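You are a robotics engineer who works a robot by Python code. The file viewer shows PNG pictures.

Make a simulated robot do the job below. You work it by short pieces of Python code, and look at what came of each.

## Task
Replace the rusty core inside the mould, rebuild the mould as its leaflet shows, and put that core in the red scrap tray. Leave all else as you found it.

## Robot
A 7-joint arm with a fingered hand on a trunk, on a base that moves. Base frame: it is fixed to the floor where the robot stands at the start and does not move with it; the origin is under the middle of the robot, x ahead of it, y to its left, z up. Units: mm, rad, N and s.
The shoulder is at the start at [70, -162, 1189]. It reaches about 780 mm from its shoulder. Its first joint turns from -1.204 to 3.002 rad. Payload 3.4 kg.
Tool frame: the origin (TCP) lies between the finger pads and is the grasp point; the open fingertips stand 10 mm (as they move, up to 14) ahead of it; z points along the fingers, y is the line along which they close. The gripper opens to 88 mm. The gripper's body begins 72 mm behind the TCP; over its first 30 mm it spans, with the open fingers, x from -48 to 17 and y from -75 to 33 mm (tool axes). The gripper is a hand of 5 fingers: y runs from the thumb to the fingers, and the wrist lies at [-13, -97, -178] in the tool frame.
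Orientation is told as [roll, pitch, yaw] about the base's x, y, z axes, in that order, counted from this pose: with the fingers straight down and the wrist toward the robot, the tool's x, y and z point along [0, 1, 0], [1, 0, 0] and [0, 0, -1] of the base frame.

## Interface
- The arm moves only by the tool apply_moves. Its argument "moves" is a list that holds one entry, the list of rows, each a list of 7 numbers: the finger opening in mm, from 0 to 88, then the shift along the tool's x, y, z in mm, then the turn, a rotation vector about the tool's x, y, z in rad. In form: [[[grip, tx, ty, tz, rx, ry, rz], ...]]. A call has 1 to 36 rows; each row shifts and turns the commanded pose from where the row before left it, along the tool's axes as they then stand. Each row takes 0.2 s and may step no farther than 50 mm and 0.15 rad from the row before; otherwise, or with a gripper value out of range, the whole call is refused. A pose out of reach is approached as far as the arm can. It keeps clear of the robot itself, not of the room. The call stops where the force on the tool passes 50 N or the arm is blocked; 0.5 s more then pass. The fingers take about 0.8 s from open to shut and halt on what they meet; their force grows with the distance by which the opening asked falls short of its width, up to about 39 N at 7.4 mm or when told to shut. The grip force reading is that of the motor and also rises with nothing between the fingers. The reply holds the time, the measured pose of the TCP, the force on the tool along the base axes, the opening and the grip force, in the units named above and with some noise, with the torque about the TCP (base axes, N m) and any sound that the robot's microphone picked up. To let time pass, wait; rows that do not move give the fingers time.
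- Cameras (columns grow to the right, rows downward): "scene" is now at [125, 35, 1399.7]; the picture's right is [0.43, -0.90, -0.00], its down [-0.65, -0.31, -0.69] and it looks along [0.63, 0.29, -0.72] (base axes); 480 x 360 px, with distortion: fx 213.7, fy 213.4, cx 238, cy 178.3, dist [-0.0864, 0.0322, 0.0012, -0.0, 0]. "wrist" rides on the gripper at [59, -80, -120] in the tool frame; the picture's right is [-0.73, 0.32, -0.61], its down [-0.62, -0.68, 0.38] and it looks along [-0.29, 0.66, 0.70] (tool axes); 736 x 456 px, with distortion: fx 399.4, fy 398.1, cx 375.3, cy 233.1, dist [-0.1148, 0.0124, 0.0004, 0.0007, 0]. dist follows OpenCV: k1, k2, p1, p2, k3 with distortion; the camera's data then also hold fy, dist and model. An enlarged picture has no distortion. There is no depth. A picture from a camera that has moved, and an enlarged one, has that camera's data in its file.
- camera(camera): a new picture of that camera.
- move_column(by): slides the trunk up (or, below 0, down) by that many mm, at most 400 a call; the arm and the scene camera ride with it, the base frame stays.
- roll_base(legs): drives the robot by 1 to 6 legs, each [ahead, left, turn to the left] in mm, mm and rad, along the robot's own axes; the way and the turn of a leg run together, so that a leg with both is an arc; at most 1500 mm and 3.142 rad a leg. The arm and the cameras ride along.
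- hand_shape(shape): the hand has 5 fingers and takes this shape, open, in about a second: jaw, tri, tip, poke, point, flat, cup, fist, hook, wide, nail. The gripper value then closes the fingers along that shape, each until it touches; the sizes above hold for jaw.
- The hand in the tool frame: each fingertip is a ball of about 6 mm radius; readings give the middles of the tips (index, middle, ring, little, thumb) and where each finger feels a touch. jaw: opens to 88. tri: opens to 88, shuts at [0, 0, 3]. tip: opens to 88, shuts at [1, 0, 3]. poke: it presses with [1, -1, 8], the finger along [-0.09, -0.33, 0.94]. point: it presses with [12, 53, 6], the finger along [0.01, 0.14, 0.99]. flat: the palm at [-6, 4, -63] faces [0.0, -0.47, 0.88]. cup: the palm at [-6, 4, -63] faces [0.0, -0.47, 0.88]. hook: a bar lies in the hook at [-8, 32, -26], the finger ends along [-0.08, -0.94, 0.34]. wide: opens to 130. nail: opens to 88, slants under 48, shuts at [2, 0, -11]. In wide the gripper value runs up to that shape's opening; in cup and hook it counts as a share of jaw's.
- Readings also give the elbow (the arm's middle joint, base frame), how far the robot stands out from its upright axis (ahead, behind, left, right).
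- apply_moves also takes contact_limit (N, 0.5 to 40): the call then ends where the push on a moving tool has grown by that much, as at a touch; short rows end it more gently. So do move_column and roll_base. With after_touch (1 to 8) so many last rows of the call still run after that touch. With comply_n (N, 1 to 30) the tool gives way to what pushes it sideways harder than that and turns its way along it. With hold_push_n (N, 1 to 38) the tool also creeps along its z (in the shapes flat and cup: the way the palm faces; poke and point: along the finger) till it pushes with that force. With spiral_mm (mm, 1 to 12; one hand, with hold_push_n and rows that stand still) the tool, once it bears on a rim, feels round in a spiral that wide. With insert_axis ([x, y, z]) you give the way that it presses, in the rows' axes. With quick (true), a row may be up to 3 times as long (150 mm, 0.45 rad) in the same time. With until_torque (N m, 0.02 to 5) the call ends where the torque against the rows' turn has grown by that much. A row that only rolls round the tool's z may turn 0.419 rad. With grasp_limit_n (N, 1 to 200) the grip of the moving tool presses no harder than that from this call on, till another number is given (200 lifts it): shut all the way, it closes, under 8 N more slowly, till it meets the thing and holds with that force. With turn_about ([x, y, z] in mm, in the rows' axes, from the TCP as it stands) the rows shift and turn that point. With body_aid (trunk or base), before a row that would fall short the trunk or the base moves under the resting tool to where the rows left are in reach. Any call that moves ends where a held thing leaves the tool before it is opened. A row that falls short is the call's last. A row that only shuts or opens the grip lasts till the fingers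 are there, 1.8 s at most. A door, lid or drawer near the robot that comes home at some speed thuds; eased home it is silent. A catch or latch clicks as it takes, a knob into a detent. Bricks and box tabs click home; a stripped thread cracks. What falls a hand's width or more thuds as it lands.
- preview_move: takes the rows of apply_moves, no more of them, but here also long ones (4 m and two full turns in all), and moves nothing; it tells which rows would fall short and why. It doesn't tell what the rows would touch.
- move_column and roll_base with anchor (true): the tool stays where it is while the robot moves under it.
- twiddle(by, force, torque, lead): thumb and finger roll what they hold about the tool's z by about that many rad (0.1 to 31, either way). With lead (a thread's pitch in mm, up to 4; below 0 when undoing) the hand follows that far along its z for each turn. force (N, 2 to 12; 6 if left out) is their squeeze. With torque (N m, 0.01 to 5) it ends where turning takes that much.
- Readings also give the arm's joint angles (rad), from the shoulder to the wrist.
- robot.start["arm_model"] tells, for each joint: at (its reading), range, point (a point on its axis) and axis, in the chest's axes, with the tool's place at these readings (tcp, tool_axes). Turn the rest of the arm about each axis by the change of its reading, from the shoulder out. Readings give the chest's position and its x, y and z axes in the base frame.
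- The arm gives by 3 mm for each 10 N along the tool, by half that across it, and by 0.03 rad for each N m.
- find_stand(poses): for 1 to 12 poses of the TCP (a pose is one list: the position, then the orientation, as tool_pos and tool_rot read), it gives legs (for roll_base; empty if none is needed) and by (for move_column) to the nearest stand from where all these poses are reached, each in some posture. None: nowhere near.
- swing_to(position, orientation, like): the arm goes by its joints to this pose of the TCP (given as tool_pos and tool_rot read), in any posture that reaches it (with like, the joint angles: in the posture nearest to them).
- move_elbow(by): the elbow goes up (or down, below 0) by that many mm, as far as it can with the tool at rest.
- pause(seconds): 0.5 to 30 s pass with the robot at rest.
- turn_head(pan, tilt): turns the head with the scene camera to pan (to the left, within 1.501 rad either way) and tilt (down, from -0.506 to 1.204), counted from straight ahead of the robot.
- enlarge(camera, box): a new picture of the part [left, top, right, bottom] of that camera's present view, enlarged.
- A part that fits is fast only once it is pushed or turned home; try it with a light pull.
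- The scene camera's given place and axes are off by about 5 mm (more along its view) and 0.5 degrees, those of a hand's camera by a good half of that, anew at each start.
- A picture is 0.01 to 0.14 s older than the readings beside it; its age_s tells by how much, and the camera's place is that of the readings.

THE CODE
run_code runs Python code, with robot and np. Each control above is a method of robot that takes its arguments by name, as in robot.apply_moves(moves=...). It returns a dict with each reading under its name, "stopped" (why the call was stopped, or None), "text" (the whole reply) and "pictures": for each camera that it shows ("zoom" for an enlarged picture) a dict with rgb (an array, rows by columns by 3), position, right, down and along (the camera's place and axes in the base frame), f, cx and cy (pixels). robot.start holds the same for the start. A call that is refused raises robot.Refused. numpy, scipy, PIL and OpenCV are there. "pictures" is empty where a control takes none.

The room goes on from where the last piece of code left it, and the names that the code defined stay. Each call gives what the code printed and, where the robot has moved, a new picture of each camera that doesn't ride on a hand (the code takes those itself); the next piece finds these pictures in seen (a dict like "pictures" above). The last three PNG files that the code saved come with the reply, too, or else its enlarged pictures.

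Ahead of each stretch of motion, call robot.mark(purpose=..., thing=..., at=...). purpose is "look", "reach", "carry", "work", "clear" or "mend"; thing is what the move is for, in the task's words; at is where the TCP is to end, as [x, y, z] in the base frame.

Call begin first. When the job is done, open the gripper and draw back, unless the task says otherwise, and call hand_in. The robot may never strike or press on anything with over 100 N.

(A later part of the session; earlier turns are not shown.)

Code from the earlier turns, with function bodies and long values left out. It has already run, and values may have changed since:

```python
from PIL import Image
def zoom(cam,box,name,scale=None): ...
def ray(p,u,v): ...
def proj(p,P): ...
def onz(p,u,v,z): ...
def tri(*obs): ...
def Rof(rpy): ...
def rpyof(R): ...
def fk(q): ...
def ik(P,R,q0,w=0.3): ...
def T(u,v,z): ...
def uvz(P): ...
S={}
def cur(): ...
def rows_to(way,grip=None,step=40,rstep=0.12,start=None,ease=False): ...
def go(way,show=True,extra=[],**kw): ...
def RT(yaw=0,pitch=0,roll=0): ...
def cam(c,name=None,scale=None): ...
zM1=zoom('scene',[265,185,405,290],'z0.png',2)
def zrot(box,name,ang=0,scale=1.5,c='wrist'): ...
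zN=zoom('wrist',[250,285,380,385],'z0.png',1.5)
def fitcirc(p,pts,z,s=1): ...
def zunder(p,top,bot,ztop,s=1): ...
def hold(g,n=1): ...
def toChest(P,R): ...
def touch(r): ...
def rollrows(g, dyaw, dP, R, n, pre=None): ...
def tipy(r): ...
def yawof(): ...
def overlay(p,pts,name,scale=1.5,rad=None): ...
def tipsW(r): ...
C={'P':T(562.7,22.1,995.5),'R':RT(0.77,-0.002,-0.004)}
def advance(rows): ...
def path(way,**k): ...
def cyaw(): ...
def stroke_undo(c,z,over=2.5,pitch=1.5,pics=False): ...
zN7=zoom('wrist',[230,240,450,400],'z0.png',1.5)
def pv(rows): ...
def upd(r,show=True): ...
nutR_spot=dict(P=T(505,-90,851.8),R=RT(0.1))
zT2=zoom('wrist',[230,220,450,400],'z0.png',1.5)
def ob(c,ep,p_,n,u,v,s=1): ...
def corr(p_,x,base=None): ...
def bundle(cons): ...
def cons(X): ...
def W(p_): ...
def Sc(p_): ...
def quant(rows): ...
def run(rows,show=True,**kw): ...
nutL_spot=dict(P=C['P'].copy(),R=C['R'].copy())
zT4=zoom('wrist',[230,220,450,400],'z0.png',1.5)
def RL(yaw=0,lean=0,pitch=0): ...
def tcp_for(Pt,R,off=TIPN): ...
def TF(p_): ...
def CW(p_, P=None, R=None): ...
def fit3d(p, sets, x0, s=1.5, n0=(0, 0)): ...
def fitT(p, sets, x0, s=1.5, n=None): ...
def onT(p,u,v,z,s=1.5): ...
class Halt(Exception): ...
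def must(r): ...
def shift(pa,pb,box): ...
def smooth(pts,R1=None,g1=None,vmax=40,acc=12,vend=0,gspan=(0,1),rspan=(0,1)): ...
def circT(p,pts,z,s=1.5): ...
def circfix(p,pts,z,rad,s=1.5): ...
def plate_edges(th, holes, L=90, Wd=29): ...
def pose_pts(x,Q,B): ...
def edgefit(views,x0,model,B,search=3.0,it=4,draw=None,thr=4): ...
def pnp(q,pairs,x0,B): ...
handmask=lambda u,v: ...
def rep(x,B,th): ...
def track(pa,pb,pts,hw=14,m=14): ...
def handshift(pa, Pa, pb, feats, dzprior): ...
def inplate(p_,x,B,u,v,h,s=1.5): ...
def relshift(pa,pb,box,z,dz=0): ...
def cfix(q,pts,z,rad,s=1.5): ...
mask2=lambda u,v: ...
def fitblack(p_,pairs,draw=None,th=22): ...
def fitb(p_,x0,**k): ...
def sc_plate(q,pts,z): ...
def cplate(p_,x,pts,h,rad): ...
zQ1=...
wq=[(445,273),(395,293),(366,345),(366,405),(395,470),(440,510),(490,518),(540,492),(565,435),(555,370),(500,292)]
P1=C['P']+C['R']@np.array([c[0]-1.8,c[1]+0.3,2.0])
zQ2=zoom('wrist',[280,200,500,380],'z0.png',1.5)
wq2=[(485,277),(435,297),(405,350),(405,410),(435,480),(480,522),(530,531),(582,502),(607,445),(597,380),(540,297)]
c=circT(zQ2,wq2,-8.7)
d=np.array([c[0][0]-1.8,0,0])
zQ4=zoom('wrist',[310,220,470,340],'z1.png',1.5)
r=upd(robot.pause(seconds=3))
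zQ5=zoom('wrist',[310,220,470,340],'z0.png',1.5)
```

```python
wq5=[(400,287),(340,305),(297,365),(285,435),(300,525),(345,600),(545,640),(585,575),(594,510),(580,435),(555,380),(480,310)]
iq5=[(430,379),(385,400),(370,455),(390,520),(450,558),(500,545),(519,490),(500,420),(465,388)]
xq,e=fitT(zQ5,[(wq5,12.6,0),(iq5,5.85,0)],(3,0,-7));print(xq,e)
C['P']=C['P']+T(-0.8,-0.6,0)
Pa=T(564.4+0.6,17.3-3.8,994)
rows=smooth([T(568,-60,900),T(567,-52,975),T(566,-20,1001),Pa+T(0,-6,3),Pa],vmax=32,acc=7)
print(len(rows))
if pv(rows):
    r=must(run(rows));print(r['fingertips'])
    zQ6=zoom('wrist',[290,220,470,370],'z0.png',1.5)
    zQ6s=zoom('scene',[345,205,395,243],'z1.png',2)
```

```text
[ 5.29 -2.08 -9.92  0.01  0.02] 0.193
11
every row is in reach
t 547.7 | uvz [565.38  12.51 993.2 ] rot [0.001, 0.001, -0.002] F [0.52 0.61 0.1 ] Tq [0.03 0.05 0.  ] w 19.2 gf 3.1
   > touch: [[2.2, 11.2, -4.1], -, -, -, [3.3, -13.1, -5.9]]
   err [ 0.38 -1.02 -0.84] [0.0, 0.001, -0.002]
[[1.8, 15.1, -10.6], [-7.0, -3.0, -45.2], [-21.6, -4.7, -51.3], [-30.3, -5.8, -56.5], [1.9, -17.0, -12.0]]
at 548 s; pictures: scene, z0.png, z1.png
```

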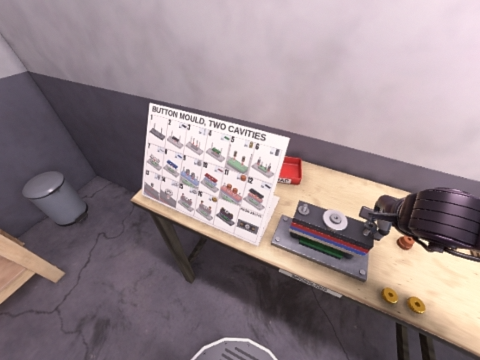

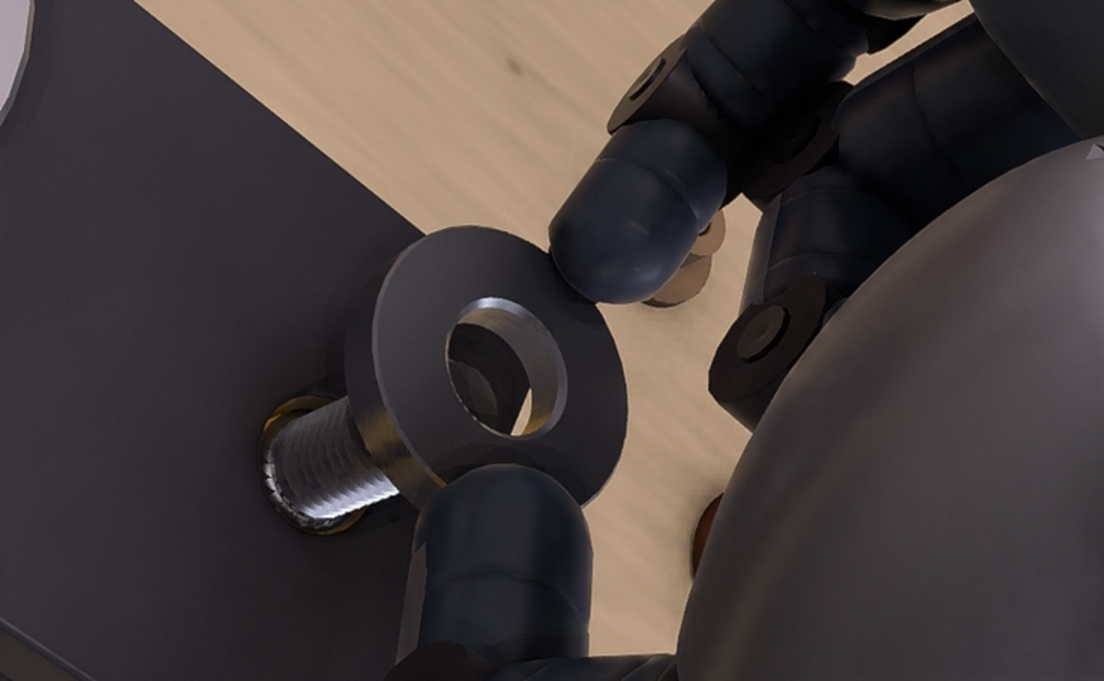

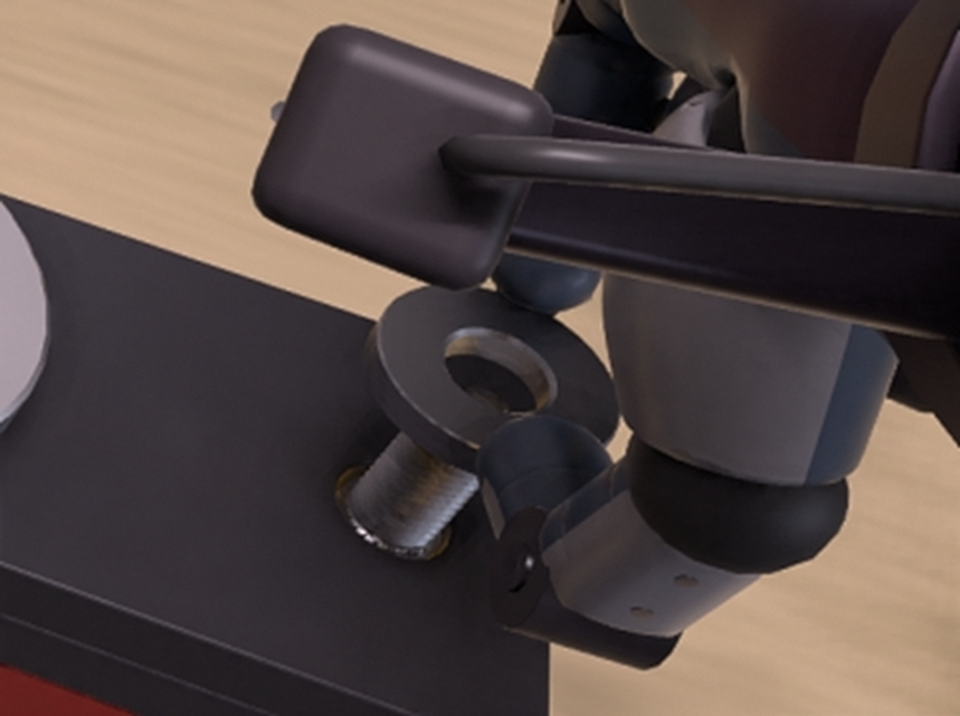

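```python
import inspect
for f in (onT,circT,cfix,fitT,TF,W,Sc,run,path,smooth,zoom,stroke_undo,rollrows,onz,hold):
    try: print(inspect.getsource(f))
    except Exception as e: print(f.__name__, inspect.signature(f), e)
print(C, uvz(C['P']))
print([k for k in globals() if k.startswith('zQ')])
```

```text
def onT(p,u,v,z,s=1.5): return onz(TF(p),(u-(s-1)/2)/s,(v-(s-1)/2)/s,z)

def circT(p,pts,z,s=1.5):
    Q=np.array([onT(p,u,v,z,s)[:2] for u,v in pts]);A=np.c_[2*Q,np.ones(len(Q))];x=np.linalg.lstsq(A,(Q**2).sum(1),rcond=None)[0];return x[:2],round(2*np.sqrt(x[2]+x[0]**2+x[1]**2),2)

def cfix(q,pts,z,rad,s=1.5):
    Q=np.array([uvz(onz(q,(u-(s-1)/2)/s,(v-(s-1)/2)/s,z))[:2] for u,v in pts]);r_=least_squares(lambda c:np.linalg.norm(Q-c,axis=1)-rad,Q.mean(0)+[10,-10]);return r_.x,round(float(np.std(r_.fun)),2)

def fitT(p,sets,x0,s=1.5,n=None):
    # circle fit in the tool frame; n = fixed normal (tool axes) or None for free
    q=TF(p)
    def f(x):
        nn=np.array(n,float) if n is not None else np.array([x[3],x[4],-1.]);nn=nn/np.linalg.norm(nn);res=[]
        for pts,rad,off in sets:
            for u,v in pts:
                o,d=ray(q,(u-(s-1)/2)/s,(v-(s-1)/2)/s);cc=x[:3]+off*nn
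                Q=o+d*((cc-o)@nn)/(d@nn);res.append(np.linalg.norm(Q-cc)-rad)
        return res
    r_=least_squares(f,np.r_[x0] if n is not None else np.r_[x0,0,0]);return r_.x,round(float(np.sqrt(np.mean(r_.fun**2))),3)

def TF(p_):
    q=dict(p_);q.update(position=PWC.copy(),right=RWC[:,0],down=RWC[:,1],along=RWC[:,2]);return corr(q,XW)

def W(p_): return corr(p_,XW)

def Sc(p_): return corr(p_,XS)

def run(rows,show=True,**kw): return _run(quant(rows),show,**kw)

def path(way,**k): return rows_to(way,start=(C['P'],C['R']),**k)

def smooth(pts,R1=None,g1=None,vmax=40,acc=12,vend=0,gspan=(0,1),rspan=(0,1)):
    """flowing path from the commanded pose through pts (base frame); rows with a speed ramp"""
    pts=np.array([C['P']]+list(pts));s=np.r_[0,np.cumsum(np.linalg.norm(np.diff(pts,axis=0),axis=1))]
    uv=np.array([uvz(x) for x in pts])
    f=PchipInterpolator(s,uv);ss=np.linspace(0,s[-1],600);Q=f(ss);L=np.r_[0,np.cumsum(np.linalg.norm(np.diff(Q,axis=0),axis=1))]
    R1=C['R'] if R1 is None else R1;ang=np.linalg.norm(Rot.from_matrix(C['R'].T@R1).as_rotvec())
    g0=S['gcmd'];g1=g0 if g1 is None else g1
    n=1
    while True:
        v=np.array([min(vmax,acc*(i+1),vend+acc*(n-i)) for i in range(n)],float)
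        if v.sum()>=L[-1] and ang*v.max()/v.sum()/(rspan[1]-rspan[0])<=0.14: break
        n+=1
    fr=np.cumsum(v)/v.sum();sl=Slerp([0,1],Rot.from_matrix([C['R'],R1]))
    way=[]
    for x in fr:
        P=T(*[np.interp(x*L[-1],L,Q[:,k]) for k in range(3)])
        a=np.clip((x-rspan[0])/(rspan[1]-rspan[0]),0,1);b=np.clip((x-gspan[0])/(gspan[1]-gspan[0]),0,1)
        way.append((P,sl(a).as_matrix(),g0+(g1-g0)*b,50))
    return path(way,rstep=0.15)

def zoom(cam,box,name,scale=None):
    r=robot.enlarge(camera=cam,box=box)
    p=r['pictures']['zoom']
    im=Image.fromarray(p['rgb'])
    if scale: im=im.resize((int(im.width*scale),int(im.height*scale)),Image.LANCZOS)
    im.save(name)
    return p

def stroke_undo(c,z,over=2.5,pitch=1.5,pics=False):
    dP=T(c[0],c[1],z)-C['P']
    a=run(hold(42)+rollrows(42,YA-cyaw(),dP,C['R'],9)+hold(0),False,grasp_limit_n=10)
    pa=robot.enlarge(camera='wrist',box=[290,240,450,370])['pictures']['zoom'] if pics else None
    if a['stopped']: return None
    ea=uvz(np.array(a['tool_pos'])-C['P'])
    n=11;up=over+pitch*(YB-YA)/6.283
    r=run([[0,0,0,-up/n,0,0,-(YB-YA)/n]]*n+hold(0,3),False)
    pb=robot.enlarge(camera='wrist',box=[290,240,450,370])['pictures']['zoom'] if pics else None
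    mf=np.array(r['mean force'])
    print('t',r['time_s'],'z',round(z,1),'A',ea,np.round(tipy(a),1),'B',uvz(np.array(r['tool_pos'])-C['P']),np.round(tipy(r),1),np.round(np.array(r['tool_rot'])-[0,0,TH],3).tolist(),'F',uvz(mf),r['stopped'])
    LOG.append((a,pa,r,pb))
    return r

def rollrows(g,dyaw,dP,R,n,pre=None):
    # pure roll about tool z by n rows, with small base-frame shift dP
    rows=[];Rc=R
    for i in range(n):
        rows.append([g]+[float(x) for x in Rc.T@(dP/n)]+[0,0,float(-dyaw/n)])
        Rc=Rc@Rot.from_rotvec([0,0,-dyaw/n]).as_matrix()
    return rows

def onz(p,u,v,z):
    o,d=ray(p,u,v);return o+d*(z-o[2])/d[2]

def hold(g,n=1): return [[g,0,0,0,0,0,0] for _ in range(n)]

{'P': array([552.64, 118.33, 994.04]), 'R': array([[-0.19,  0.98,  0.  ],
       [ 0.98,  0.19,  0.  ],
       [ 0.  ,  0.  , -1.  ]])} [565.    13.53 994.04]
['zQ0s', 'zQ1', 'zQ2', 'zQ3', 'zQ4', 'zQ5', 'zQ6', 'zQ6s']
at 548 s; pictures: none, as the robot has not moved
```

```python
bore=[(490,297),(455,315),(446,360),(470,412),(520,437),(556,415),(567,375),(545,320)]
for z in (-8,-7,-6):
    print(z,circT(zQ6,bore,z))
base=[(310,396),(270,415),(260,450),(272,500),(320,534),(360,520)]
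for z in (23,24,25):
    print('base',z,circT(zQ6,base,z),onT(zQ6,322,465,z))
top=[(450,360),(475,372),(493,395),(497,425)]
for z in (1,2,3):
    Q=np.array([onT(zQ6,u,v,z)[:2] for u,v in top]);print(z,Q)
Image.fromarray(zQ6['rgb']).resize((int(zQ6['rgb'].shape[1]*1.5),int(zQ6['rgb'].shape[0]*1.5)),Image.LANCZOS).save('a.png')
Image.fromarray(zQ6s['rgb']).resize((int(zQ6s['rgb'].shape[1]*2),int(zQ6s['rgb'].shape[0]*2)),Image.LANCZOS).save('b.png')
```

```text
-8 (array([ 5.08, -0.41]), np.float64(12.23))
-7 (array([4.58, 0.29]), np.float64(12.33))
-6 (array([4.08, 0.98]), np.float64(12.44))
base 23 (array([ 3.73, -0.97]), np.float64(13.18)) [ 3.49 -1.   23.  ]
base 24 (array([ 3.33, -0.42]), np.float64(13.27)) [ 3.08 -0.46 24.  ]
base 25 (array([2.92, 0.12]), np.float64(13.36)) [ 2.68  0.09 25.  ]
1 [[ 5.9   2.47]
 [ 3.22  3.09]
 [ 0.72  2.36]
 [-0.78  0.16]]
2 [[ 5.44  3.14]
 [ 2.74  3.77]
 [ 0.22  3.03]
 [-1.29  0.82]]
3 [[ 4.98  3.81]
 [ 2.26  4.44]
 [-0.29  3.7 ]
 [-1.81  1.47]]
at 548 s; pictures: a.png, b.png
```

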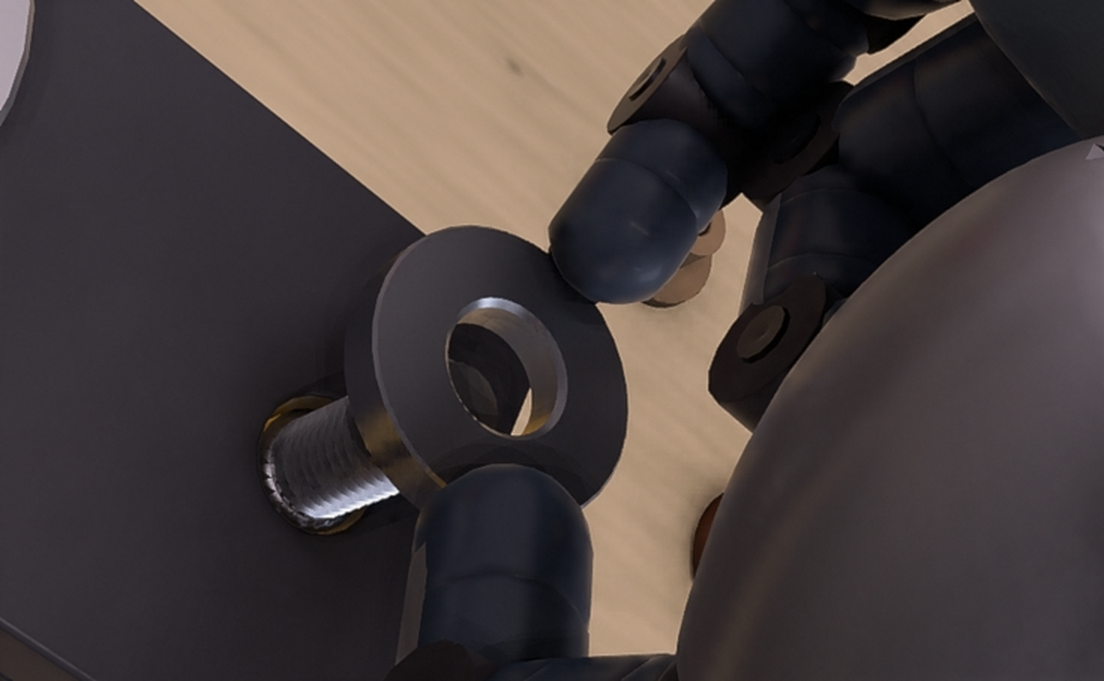

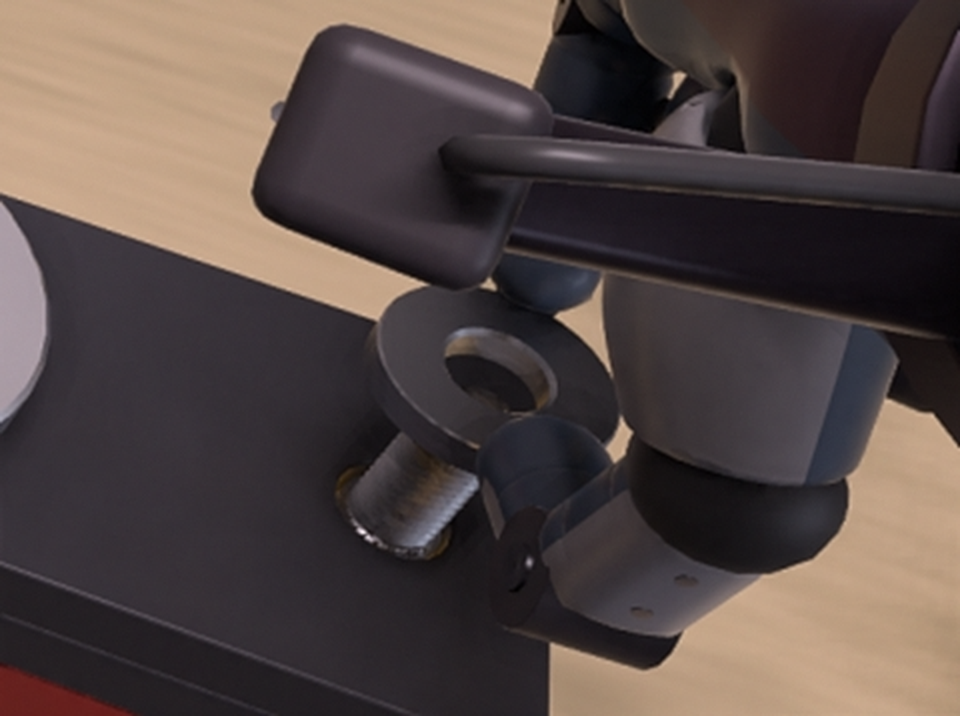

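```python
q=Sc(zQ6s)
print(uvz(onz(q,(501-.5)/2,(370-.5)/2,1000.2)),uvz(onz(q,(394-.5)/2,(511-.5)/2,969.5)))
robot.mark(purpose='carry',thing='right washer onto its stud',at=T(564.4,12.4,967).tolist())
r=run(path([(T(564.4,12.4,992),None,0,3),(T(564.4,12.4,980),None,0,3)]),contact_limit=2.5)
zR0=zoom('wrist',[290,240,450,370],'a.png',1.5)
print(uvz(C['P']),uvz(np.array(r['tool_pos'])))
```

```text
[ 567.42   17.72 1000.2 ] [566.27  17.02 969.5 ]
t 549.2 | uvz [564.23  11.81 979.4 ] rot [0.002, 0.001, 0.0] F [-0.16  0.23  0.  ] Tq [-0.03  0.01 -0.02] w 19.2 gf 3.3
   > touch: [[1.5, 12.1, -5.0], -, -, -, [3.8, -13.1, -5.6]]
   err [-0.17 -0.62 -0.63] [0.001, 0.001, 0.0]
[564.41  12.43 980.03] [564.23  11.81 979.4 ]
at 549 s; pictures: scene, a.png
```

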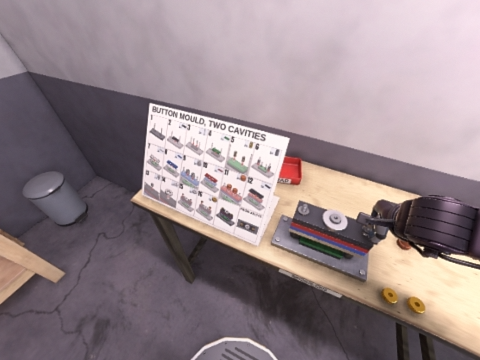

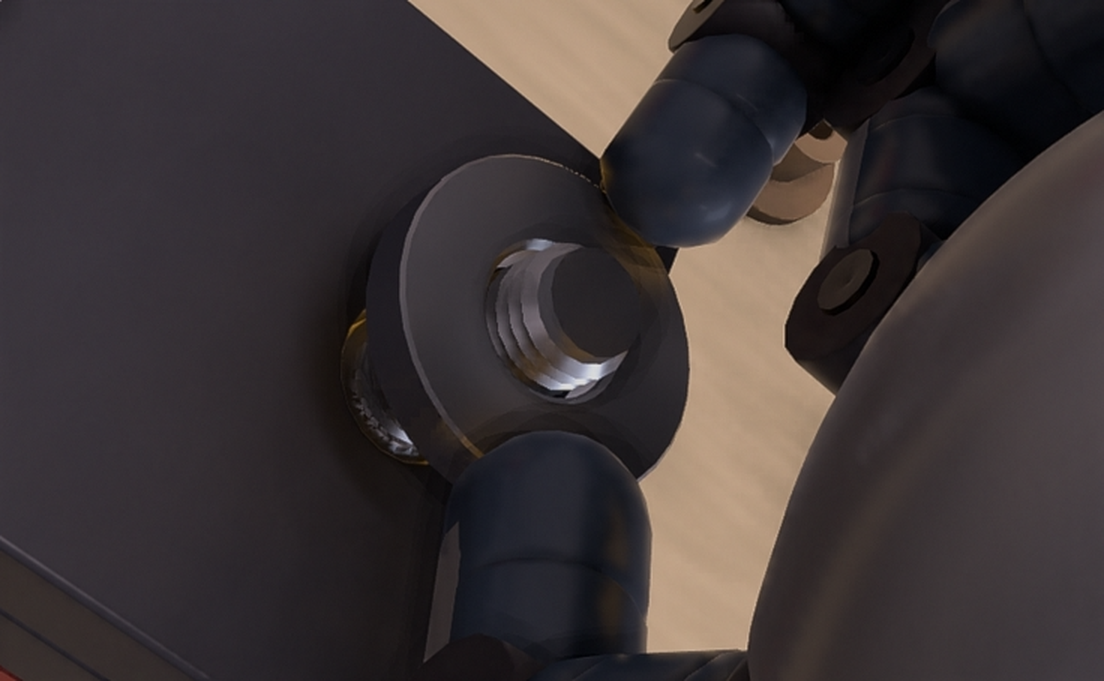

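```python
r=run(path([(T(564.4,12.6,971),None,0,4.5),(T(564.4,12.6,965),None,0,1.5)]),contact_limit=2.0)
zR1=zoom('wrist',[290,240,450,370],'a.png',1.5)
print(uvz(C['P']),uvz(np.array(r['tool_pos'])));print(r['text'])
```

```text
t 551.4 | uvz [565.42  12.7  967.1 ] rot [0.002, 0.001, 0.0] F [-0.06  0.22 -0.5 ] Tq [-0.03  0.04  0.02] w 19.3 gf 3.2
   > touch: [[2.4, 12.3, -4.6], -, -, -, [2.9, -12.6, -6.5]]
   > stopped in row 7: the force on the tool changed by as much as was asked; the commanded pose now lies on the row's line, as far along as the tool got
   C [564.41  12.64 967.1 ]
[564.41  12.64 967.1 ] [565.42  12.7  967.1 ]
time_s: 551.4
tool_pos: [553.2, 117.6, 967.1]
tool_rot: [0.002, 0.001, 0.187]
contact_force: [-0.1, 0.2, -0.5]
torque: [-0.04, 0.03, 0.02]
width: 19.3
gripper_force: 3.2
shape: nail
fingertips: [[1.8, 15.1, -10.6], [-7.0, -3.0, -45.2], [-21.6, -4.7, -51.3], [-30.3, -5.8, -56.5], [2.0, -17.1, -10.8]]
touch: [[2.4, 12.3, -4.6], -, -, -, [2.9, -12.6, -6.5]]
joint angles: [1.817, 0.862, -2.012, 2.267, -2.288, 1.223, -1.538]
elbow: [430.1, -162.2, 1222.0]
joints allow a turn about the tool's z of: [1.92, -0.873]
trunk travel left (down, up): [-667.0, 273.0]
robot x, y, heading: [79.1, 156.6, 0.193]
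stands out: [511.0, 261.0, 261.0, 452.0]
chest position: [76.2, 153.3, 1180.5]
chest axes: [[0.9811, 0.1937, -0.0006], [-0.1937, 0.9811, 0.0017], [0.001, -0.0015, 1.0]]
head pan, tilt: [0.44, 0.805]
stopped in row 7: the force on the tool changed by as much as was asked; the commanded pose now lies on the row's line, as far along as the tool got
at 551 s; pictures: scene, a.png
```

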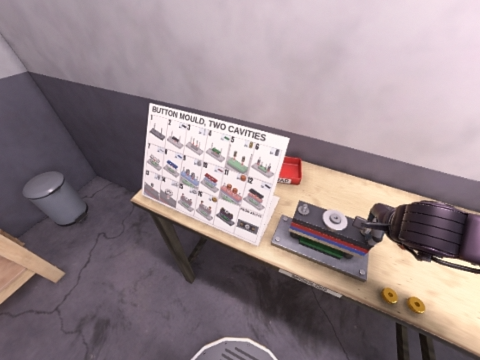

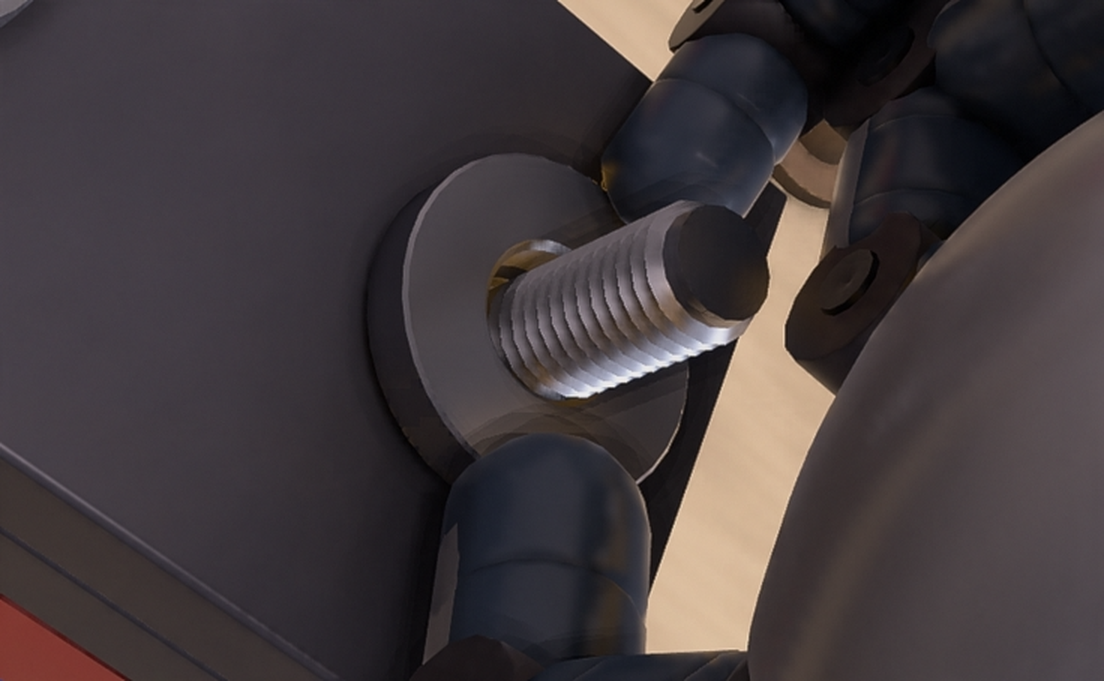

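```python
robot.mark(purpose='clear',thing='right washer',at=T(563,12,1015).tolist())
r=run(hold(36,2),False);must(r)
zR2=zoom('wrist',[290,240,450,370],'a.png',1.5)
print(r['fingertips'],r['touch'],r['contact_force'])
def sv(p,name,s=1.5):
    Image.fromarray(p['rgb']).resize((int(p['rgb'].shape[1]*s),int(p['rgb'].shape[0]*s)),Image.LANCZOS).save(name)
sv(zN,'b.png');sv(zM1,'c.png')
```

```text
Traceback (most recent call last):
  File "code128", line 5, in <module>
    print(r['fingertips'],r['touch'],r['contact_force'])
                          ~^^^^^^^^^
KeyError: 'touch'
at 553 s; pictures: scene, a.png
```

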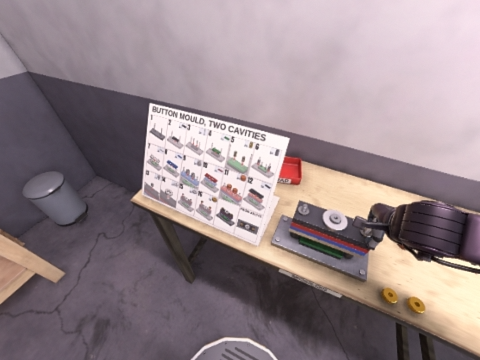

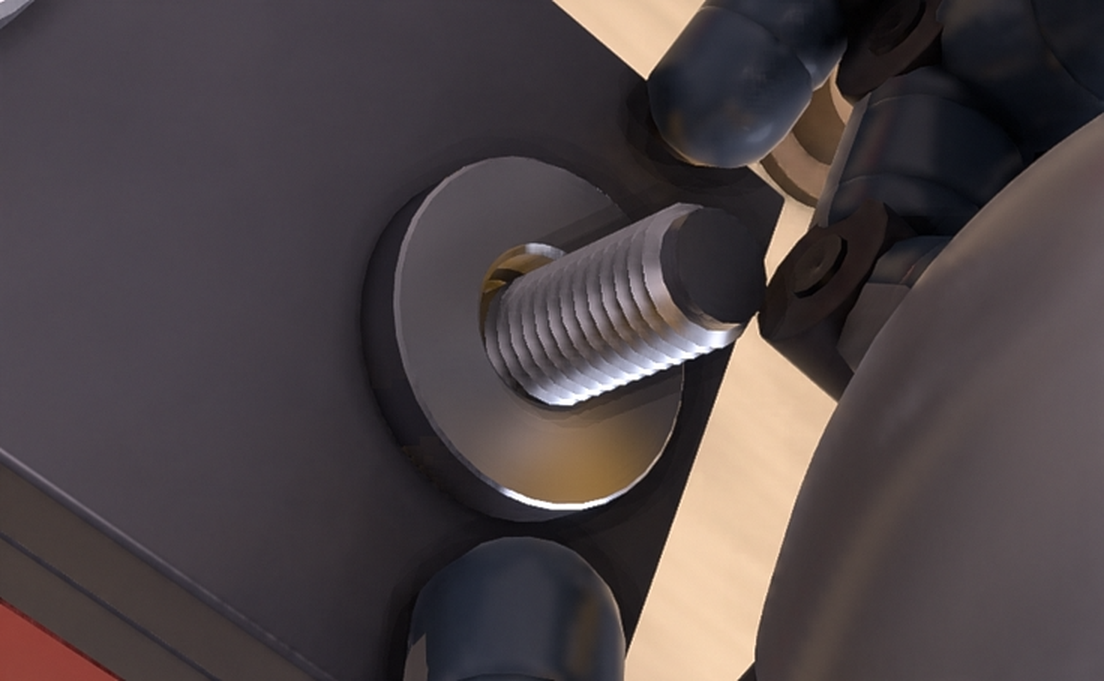

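```python
def sv(p,name,s=1.5):
    Image.fromarray(p['rgb']).resize((int(p['rgb'].shape[1]*s),int(p['rgb'].shape[0]*s)),Image.LANCZOS).save(name)
sv(zN,'a.png');sv(zM1,'b.png');sv(zN7,'c.png')
print(r['text'])
print(nutR_spot,nutL_spot)
```

```text
time_s: 552.9
tool_pos: [553.3, 117.6, 967.2]
tool_rot: [0.002, 0.001, 0.187]
contact_force: [-0.5, 0.3, -0.3]
mean force: [-0.23, -0.01, -0.02]
torque: [0.0, 0.01, -0.02]
width: 35.4
gripper_force: 0.1
shape: nail
fingertips: [[0.8, 24.1, -9.9], [-7.3, -2.4, -39.5], [-20.3, -5.5, -47.7], [-31.5, -6.7, -51.3], [1.1, -24.5, -10.6]]
joint angles: [1.819, 0.862, -2.012, 2.267, -2.286, 1.223, -1.538]
elbow: [430.1, -162.2, 1222.0]
joints allow a turn about the tool's z of: [1.92, -0.873]
trunk travel left (down, up): [-667.0, 273.0]
robot x, y, heading: [79.1, 156.6, 0.193]
stands out: [517.0, 261.0, 261.0, 452.0]
chest position: [76.2, 153.4, 1180.5]
chest axes: [[0.9811, 0.1937, -0.0007], [-0.1937, 0.9811, 0.0017], [0.001, -0.0015, 1.0]]
head pan, tilt: [0.44, 0.805]
{'P': array([512.93,   5.45, 853.1 ]), 'R': array([[-0.28,  0.96,  0.  ],
       [ 0.96,  0.28,  0.  ],
       [ 0.  ,  0.  , -1.  ]])} {'P': array([524.68, -48.67, 850.6 ]), 'R': array([[-0.29,  0.96,  0.  ],
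       [ 0.96,  0.29,  0.  ],
       [ 0.  ,  0.  , -1.  ]])}
at 553 s; pictures: a.png, b.png, c.png
```

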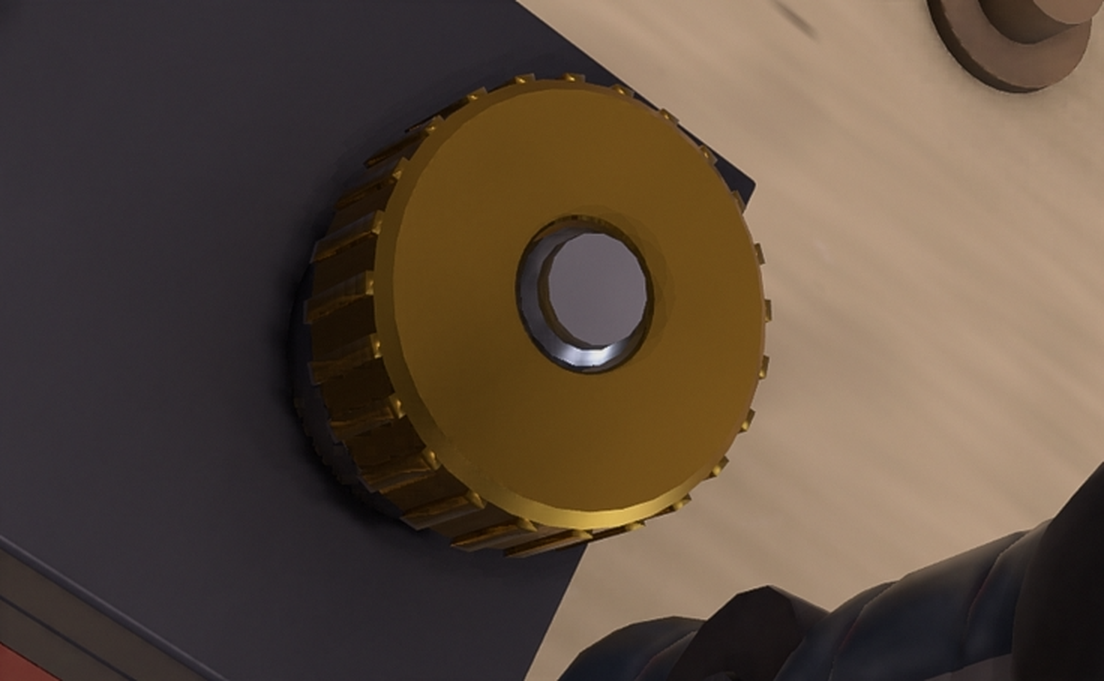

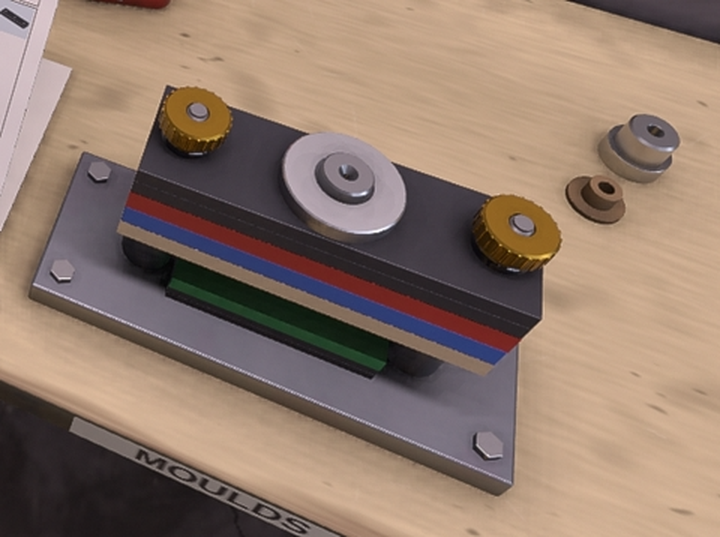

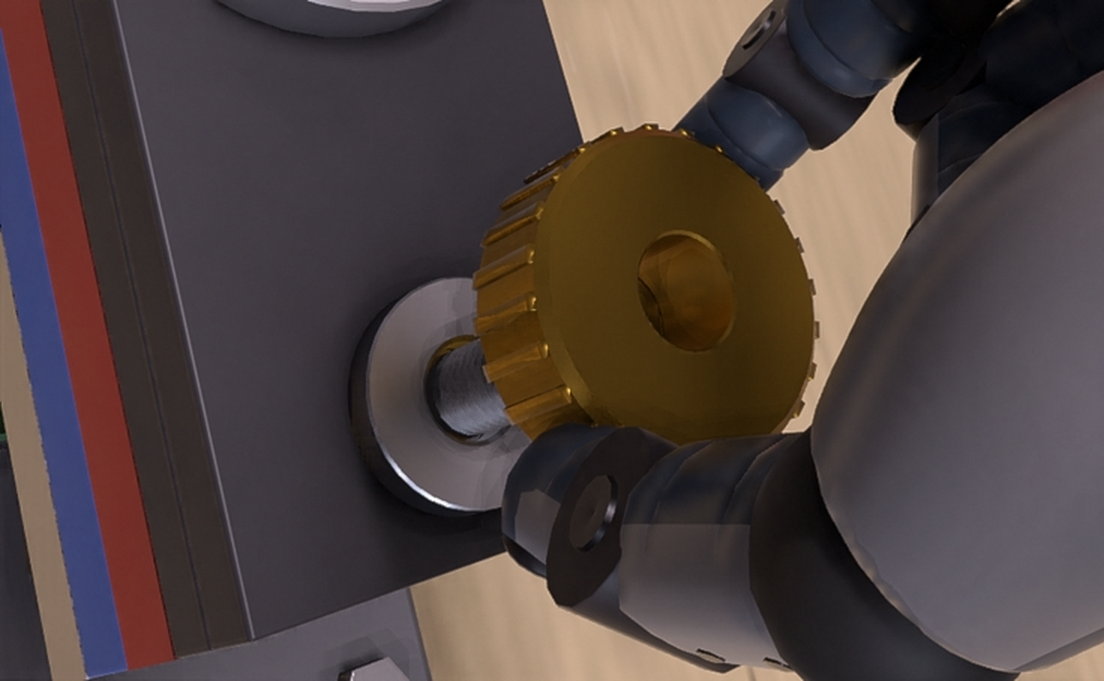

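```python
for z in (-22,-23,-24,-25): print(z,onT(zR2,714,265,z))
print(circT(zR2,[(510,157),(440,182),(398,290),(430,425),(560,507),(660,462),(683,380),(590,183)],-6.5))
PN=uvz(nutR_spot['P']);print(PN)
rows=smooth([T(564.4,12.6,990),T(564.2,12.0,1003),T(548,-25,1012),T(515,-78,965),T(PN[0],PN[1],893)],R1=RT(0.1),vmax=45,acc=10,rspan=(0.25,1))
print(len(rows),pv(rows))
r=run(rows);must(r)
robot.mark(purpose='reach',thing='right knurled nut',at=T(PN[0],PN[1],853).tolist())
r=robot.hand_shape(shape='tip');upd(r);S['gcmd']=88
zS0=zoom('wrist',[230,220,450,400],'a.png',1.5)
zS0s=zoom('scene',[280,190,390,285],'b.png',2)
```

```text
-22 [  2.45   1.3  -22.  ]
-23 [  3.05   0.48 -23.  ]
-24 [  3.66  -0.33 -24.  ]
-25 [  4.26  -1.14 -25.  ]
(array([ 4.53, -0.51]), np.float64(25.95))
[505.  -90.  853.1]
every row is in reach
9 True
t 555.1 | uvz [506.31 -89.39 892.2 ] rot [0.001, 0.0, 0.1] F [-1.06 -0.21 -0.1 ] Tq [0.02 0.03 0.02] w 35.5 gf 0.0
   err [ 1.27  0.57 -0.83] [0.0, 0.0, 0.0]
t 556.0 | uvz [506.07 -89.55 892.3 ] rot [0.003, 0.0, 0.098] F [ 1.04 -0.4  -0.3 ] Tq [ 0.02  0.01 -0.01] w 87.0 gf 0.1
at 556 s; pictures: scene, a.png, b.png
```

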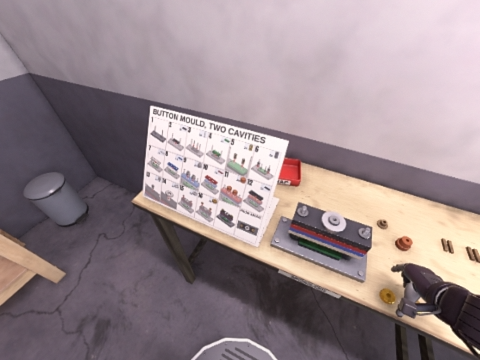

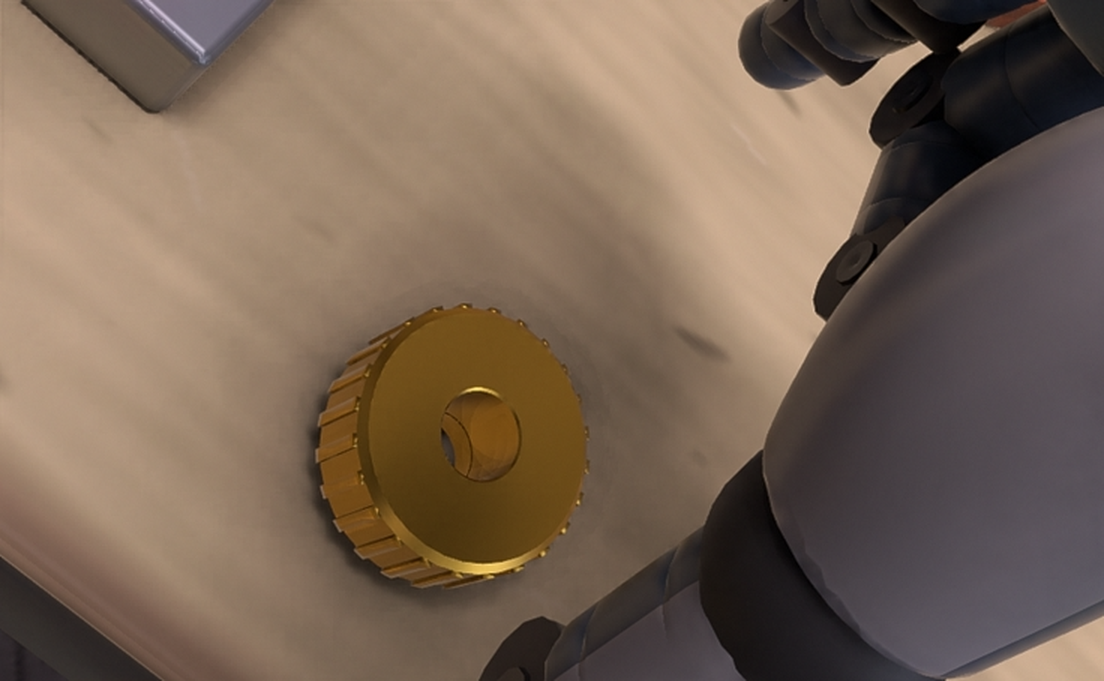

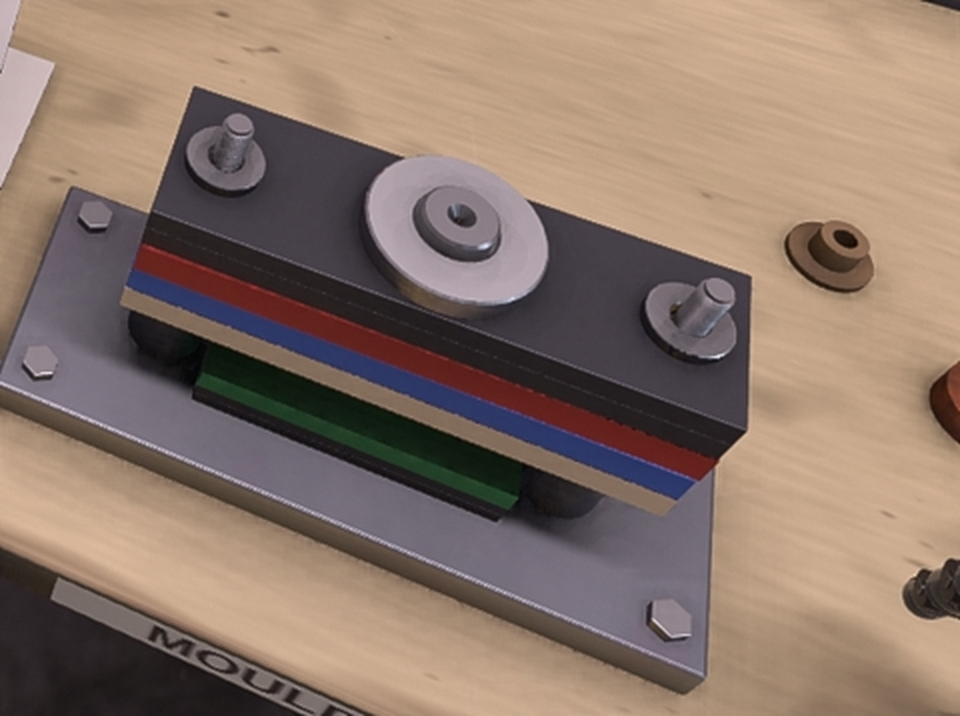

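```python
top=[(455,312),(410,330),(380,375),(369,430),(382,495),(420,545),(475,562),(530,545),(570,495),(584,435),(572,375),(530,325)]
bore=[(478,391),(452,403),(441,430),(452,465),(484,481),(512,465),(521,437),(508,402)]
for z in (34,36,38,40):
    print(z,circT(zS0,top,z),circT(zS0,bore,z))
# reference: tight nut picture
topN=[(560,88),(470,115),(410,185),(393,280),(420,400),(490,480),(580,510),(670,485),(740,410),(763,310),(745,210),(670,115)]
boreN=[(580,215),(535,235),(516,285),(535,345),(585,373),(635,352),(655,300),(635,238)]
q=W(zN)
for z in (986,988,990,992):
    Q=np.array([uvz(onz(q,(u-.25)/1.5,(v-.25)/1.5,z))[:2] for u,v in topN]);A=np.c_[2*Q,np.ones(len(Q))];x=np.linalg.lstsq(A,(Q**2).sum(1),rcond=None)[0];print(z,x[:2],2*np.sqrt(x[2]+x[0]**2+x[1]**2))
sv(zT2,'a.png');sv(zT4,'b.png')
z_=robot.enlarge(camera='scene',box=[370,270,420,315])['pictures']['zoom'];sv(z_,'c.png',2)
```

```text
34 (array([ 0.36, -3.02]), np.float64(30.05)) (array([ 0.06, -3.46]), np.float64(10.92))
36 (array([-0.43, -2.03]), np.float64(30.43)) (array([-0.74, -2.48]), np.float64(11.06))
38 (array([-1.23, -1.05]), np.float64(30.82)) (array([-1.54, -1.51]), np.float64(11.2))
40 (array([-2.02, -0.07]), np.float64(31.21)) (array([-2.34, -0.53]), np.float64(11.34))
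986 [568.79  16.7 ] 31.392412696479497
988 [567.78  17.46] 31.020661543711494
990 [566.76  18.21] 30.64891039095602
992 [565.75  18.97] 30.277159238220335
at 556 s; pictures: a.png, b.png, c.png
```

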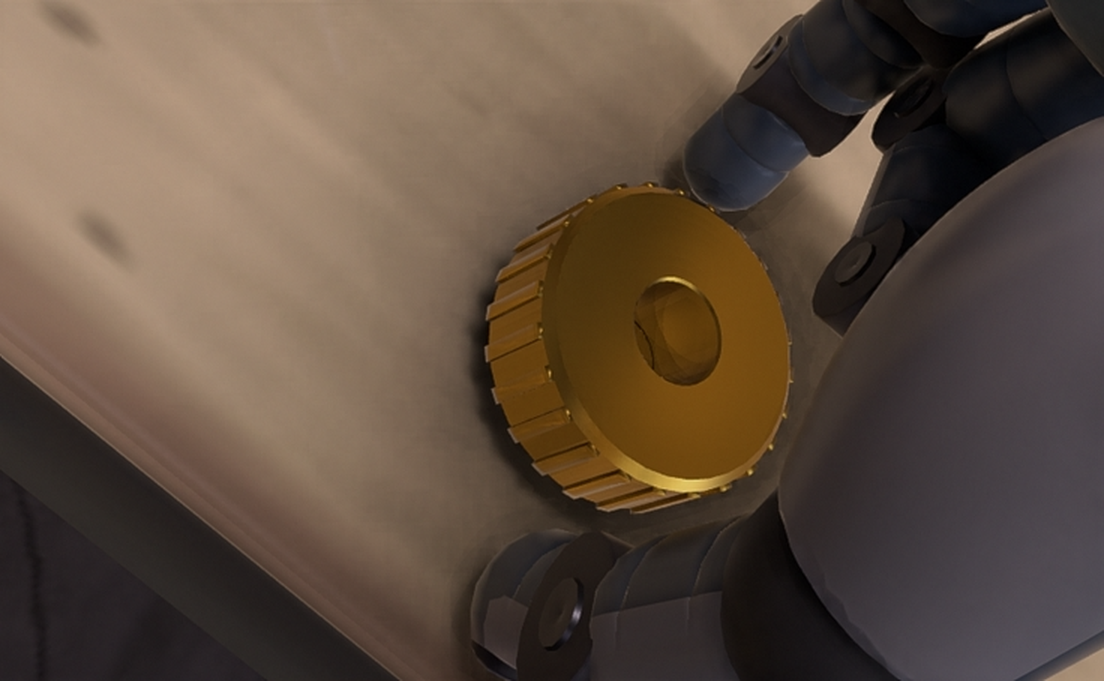

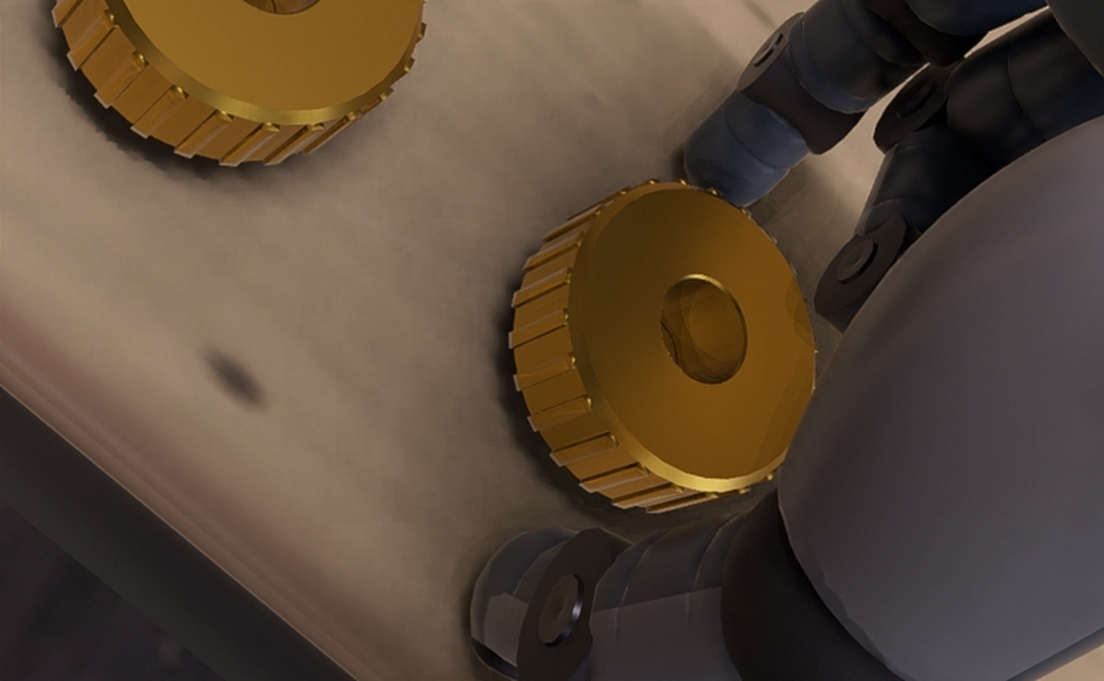

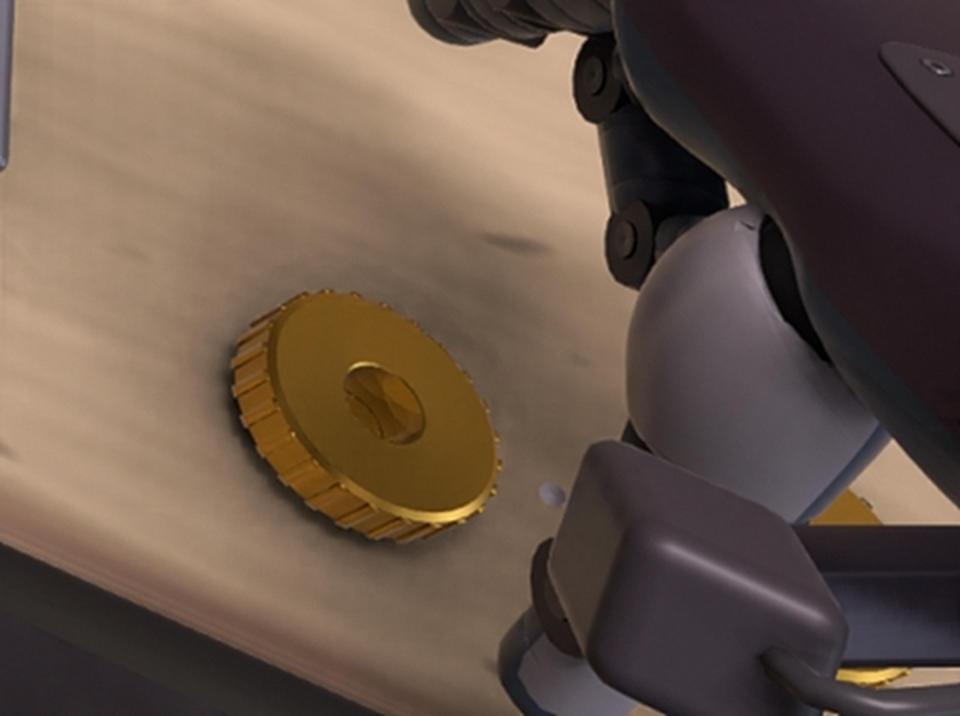

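```python
rows=smooth([T(503.3,-90.8,875),T(503.0,-90.9,854.8)],g1=44,vmax=14,acc=5,gspan=(0,0.6))
print(len(rows))
r=run(rows);must(r)
zS1=zoom('wrist',[230,220,450,400],'a.png',1.5)
```

```text
5
t 557.5 | uvz [503.15 -91.03 854.  ] rot [0.001, 0.0, 0.098] F [-0.17 -0.88 -0.1 ] Tq [0.   0.   0.01] w 39.5 gf 0.1
   err [ 0.11 -0.09 -0.83] [0.0, 0.0, -0.002]
at 558 s; pictures: scene, a.png
```

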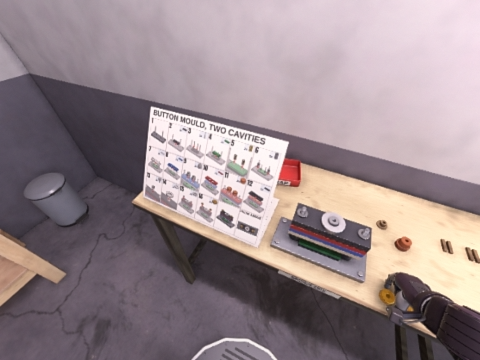

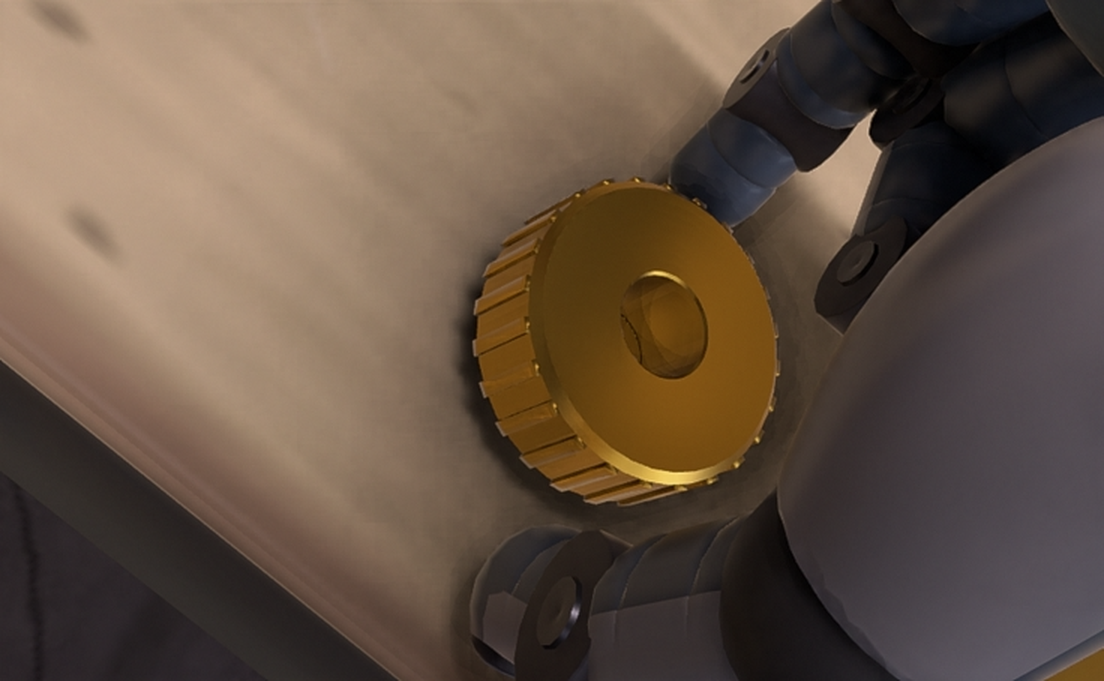

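```python
print(onT(zS1,664,324,-4),onT(zT2,677,330,-5.5),onT(zN7,687,290,-6))
r=run(hold(0),grasp_limit_n=10);must(r)
zS2=zoom('wrist',[230,220,450,400],'a.png',1.5)
print(r['fingertips'])
```

```text
[ 2.46 -0.39 -4.  ] [ 1.58 -1.   -5.5 ] [ 2.24 -1.94 -6.  ]
t 559.1 | uvz [503.07 -90.91 854.1 ] rot [0.003, 0.0, 0.098] F [-0.86 -0.75 -1.2 ] Tq [-0.02  0.    0.03] w 26.7 gf 9.9
   > mean force: [-0.07, 0.15, 0.01]
   > touch: [[-0.5, 15.6, 2.9], -, -, -, [0.9, -15.9, 1.3]]
   err [ 0.03  0.03 -0.73] [0.002, 0.001, -0.002]
[[-0.5, 18.1, 3.2], [-7.2, -2.6, -45.6], [-21.2, -6.3, -50.9], [-29.3, -6.9, -56.6], [0.1, -20.0, 1.6]]
at 559 s; pictures: scene, a.png
```

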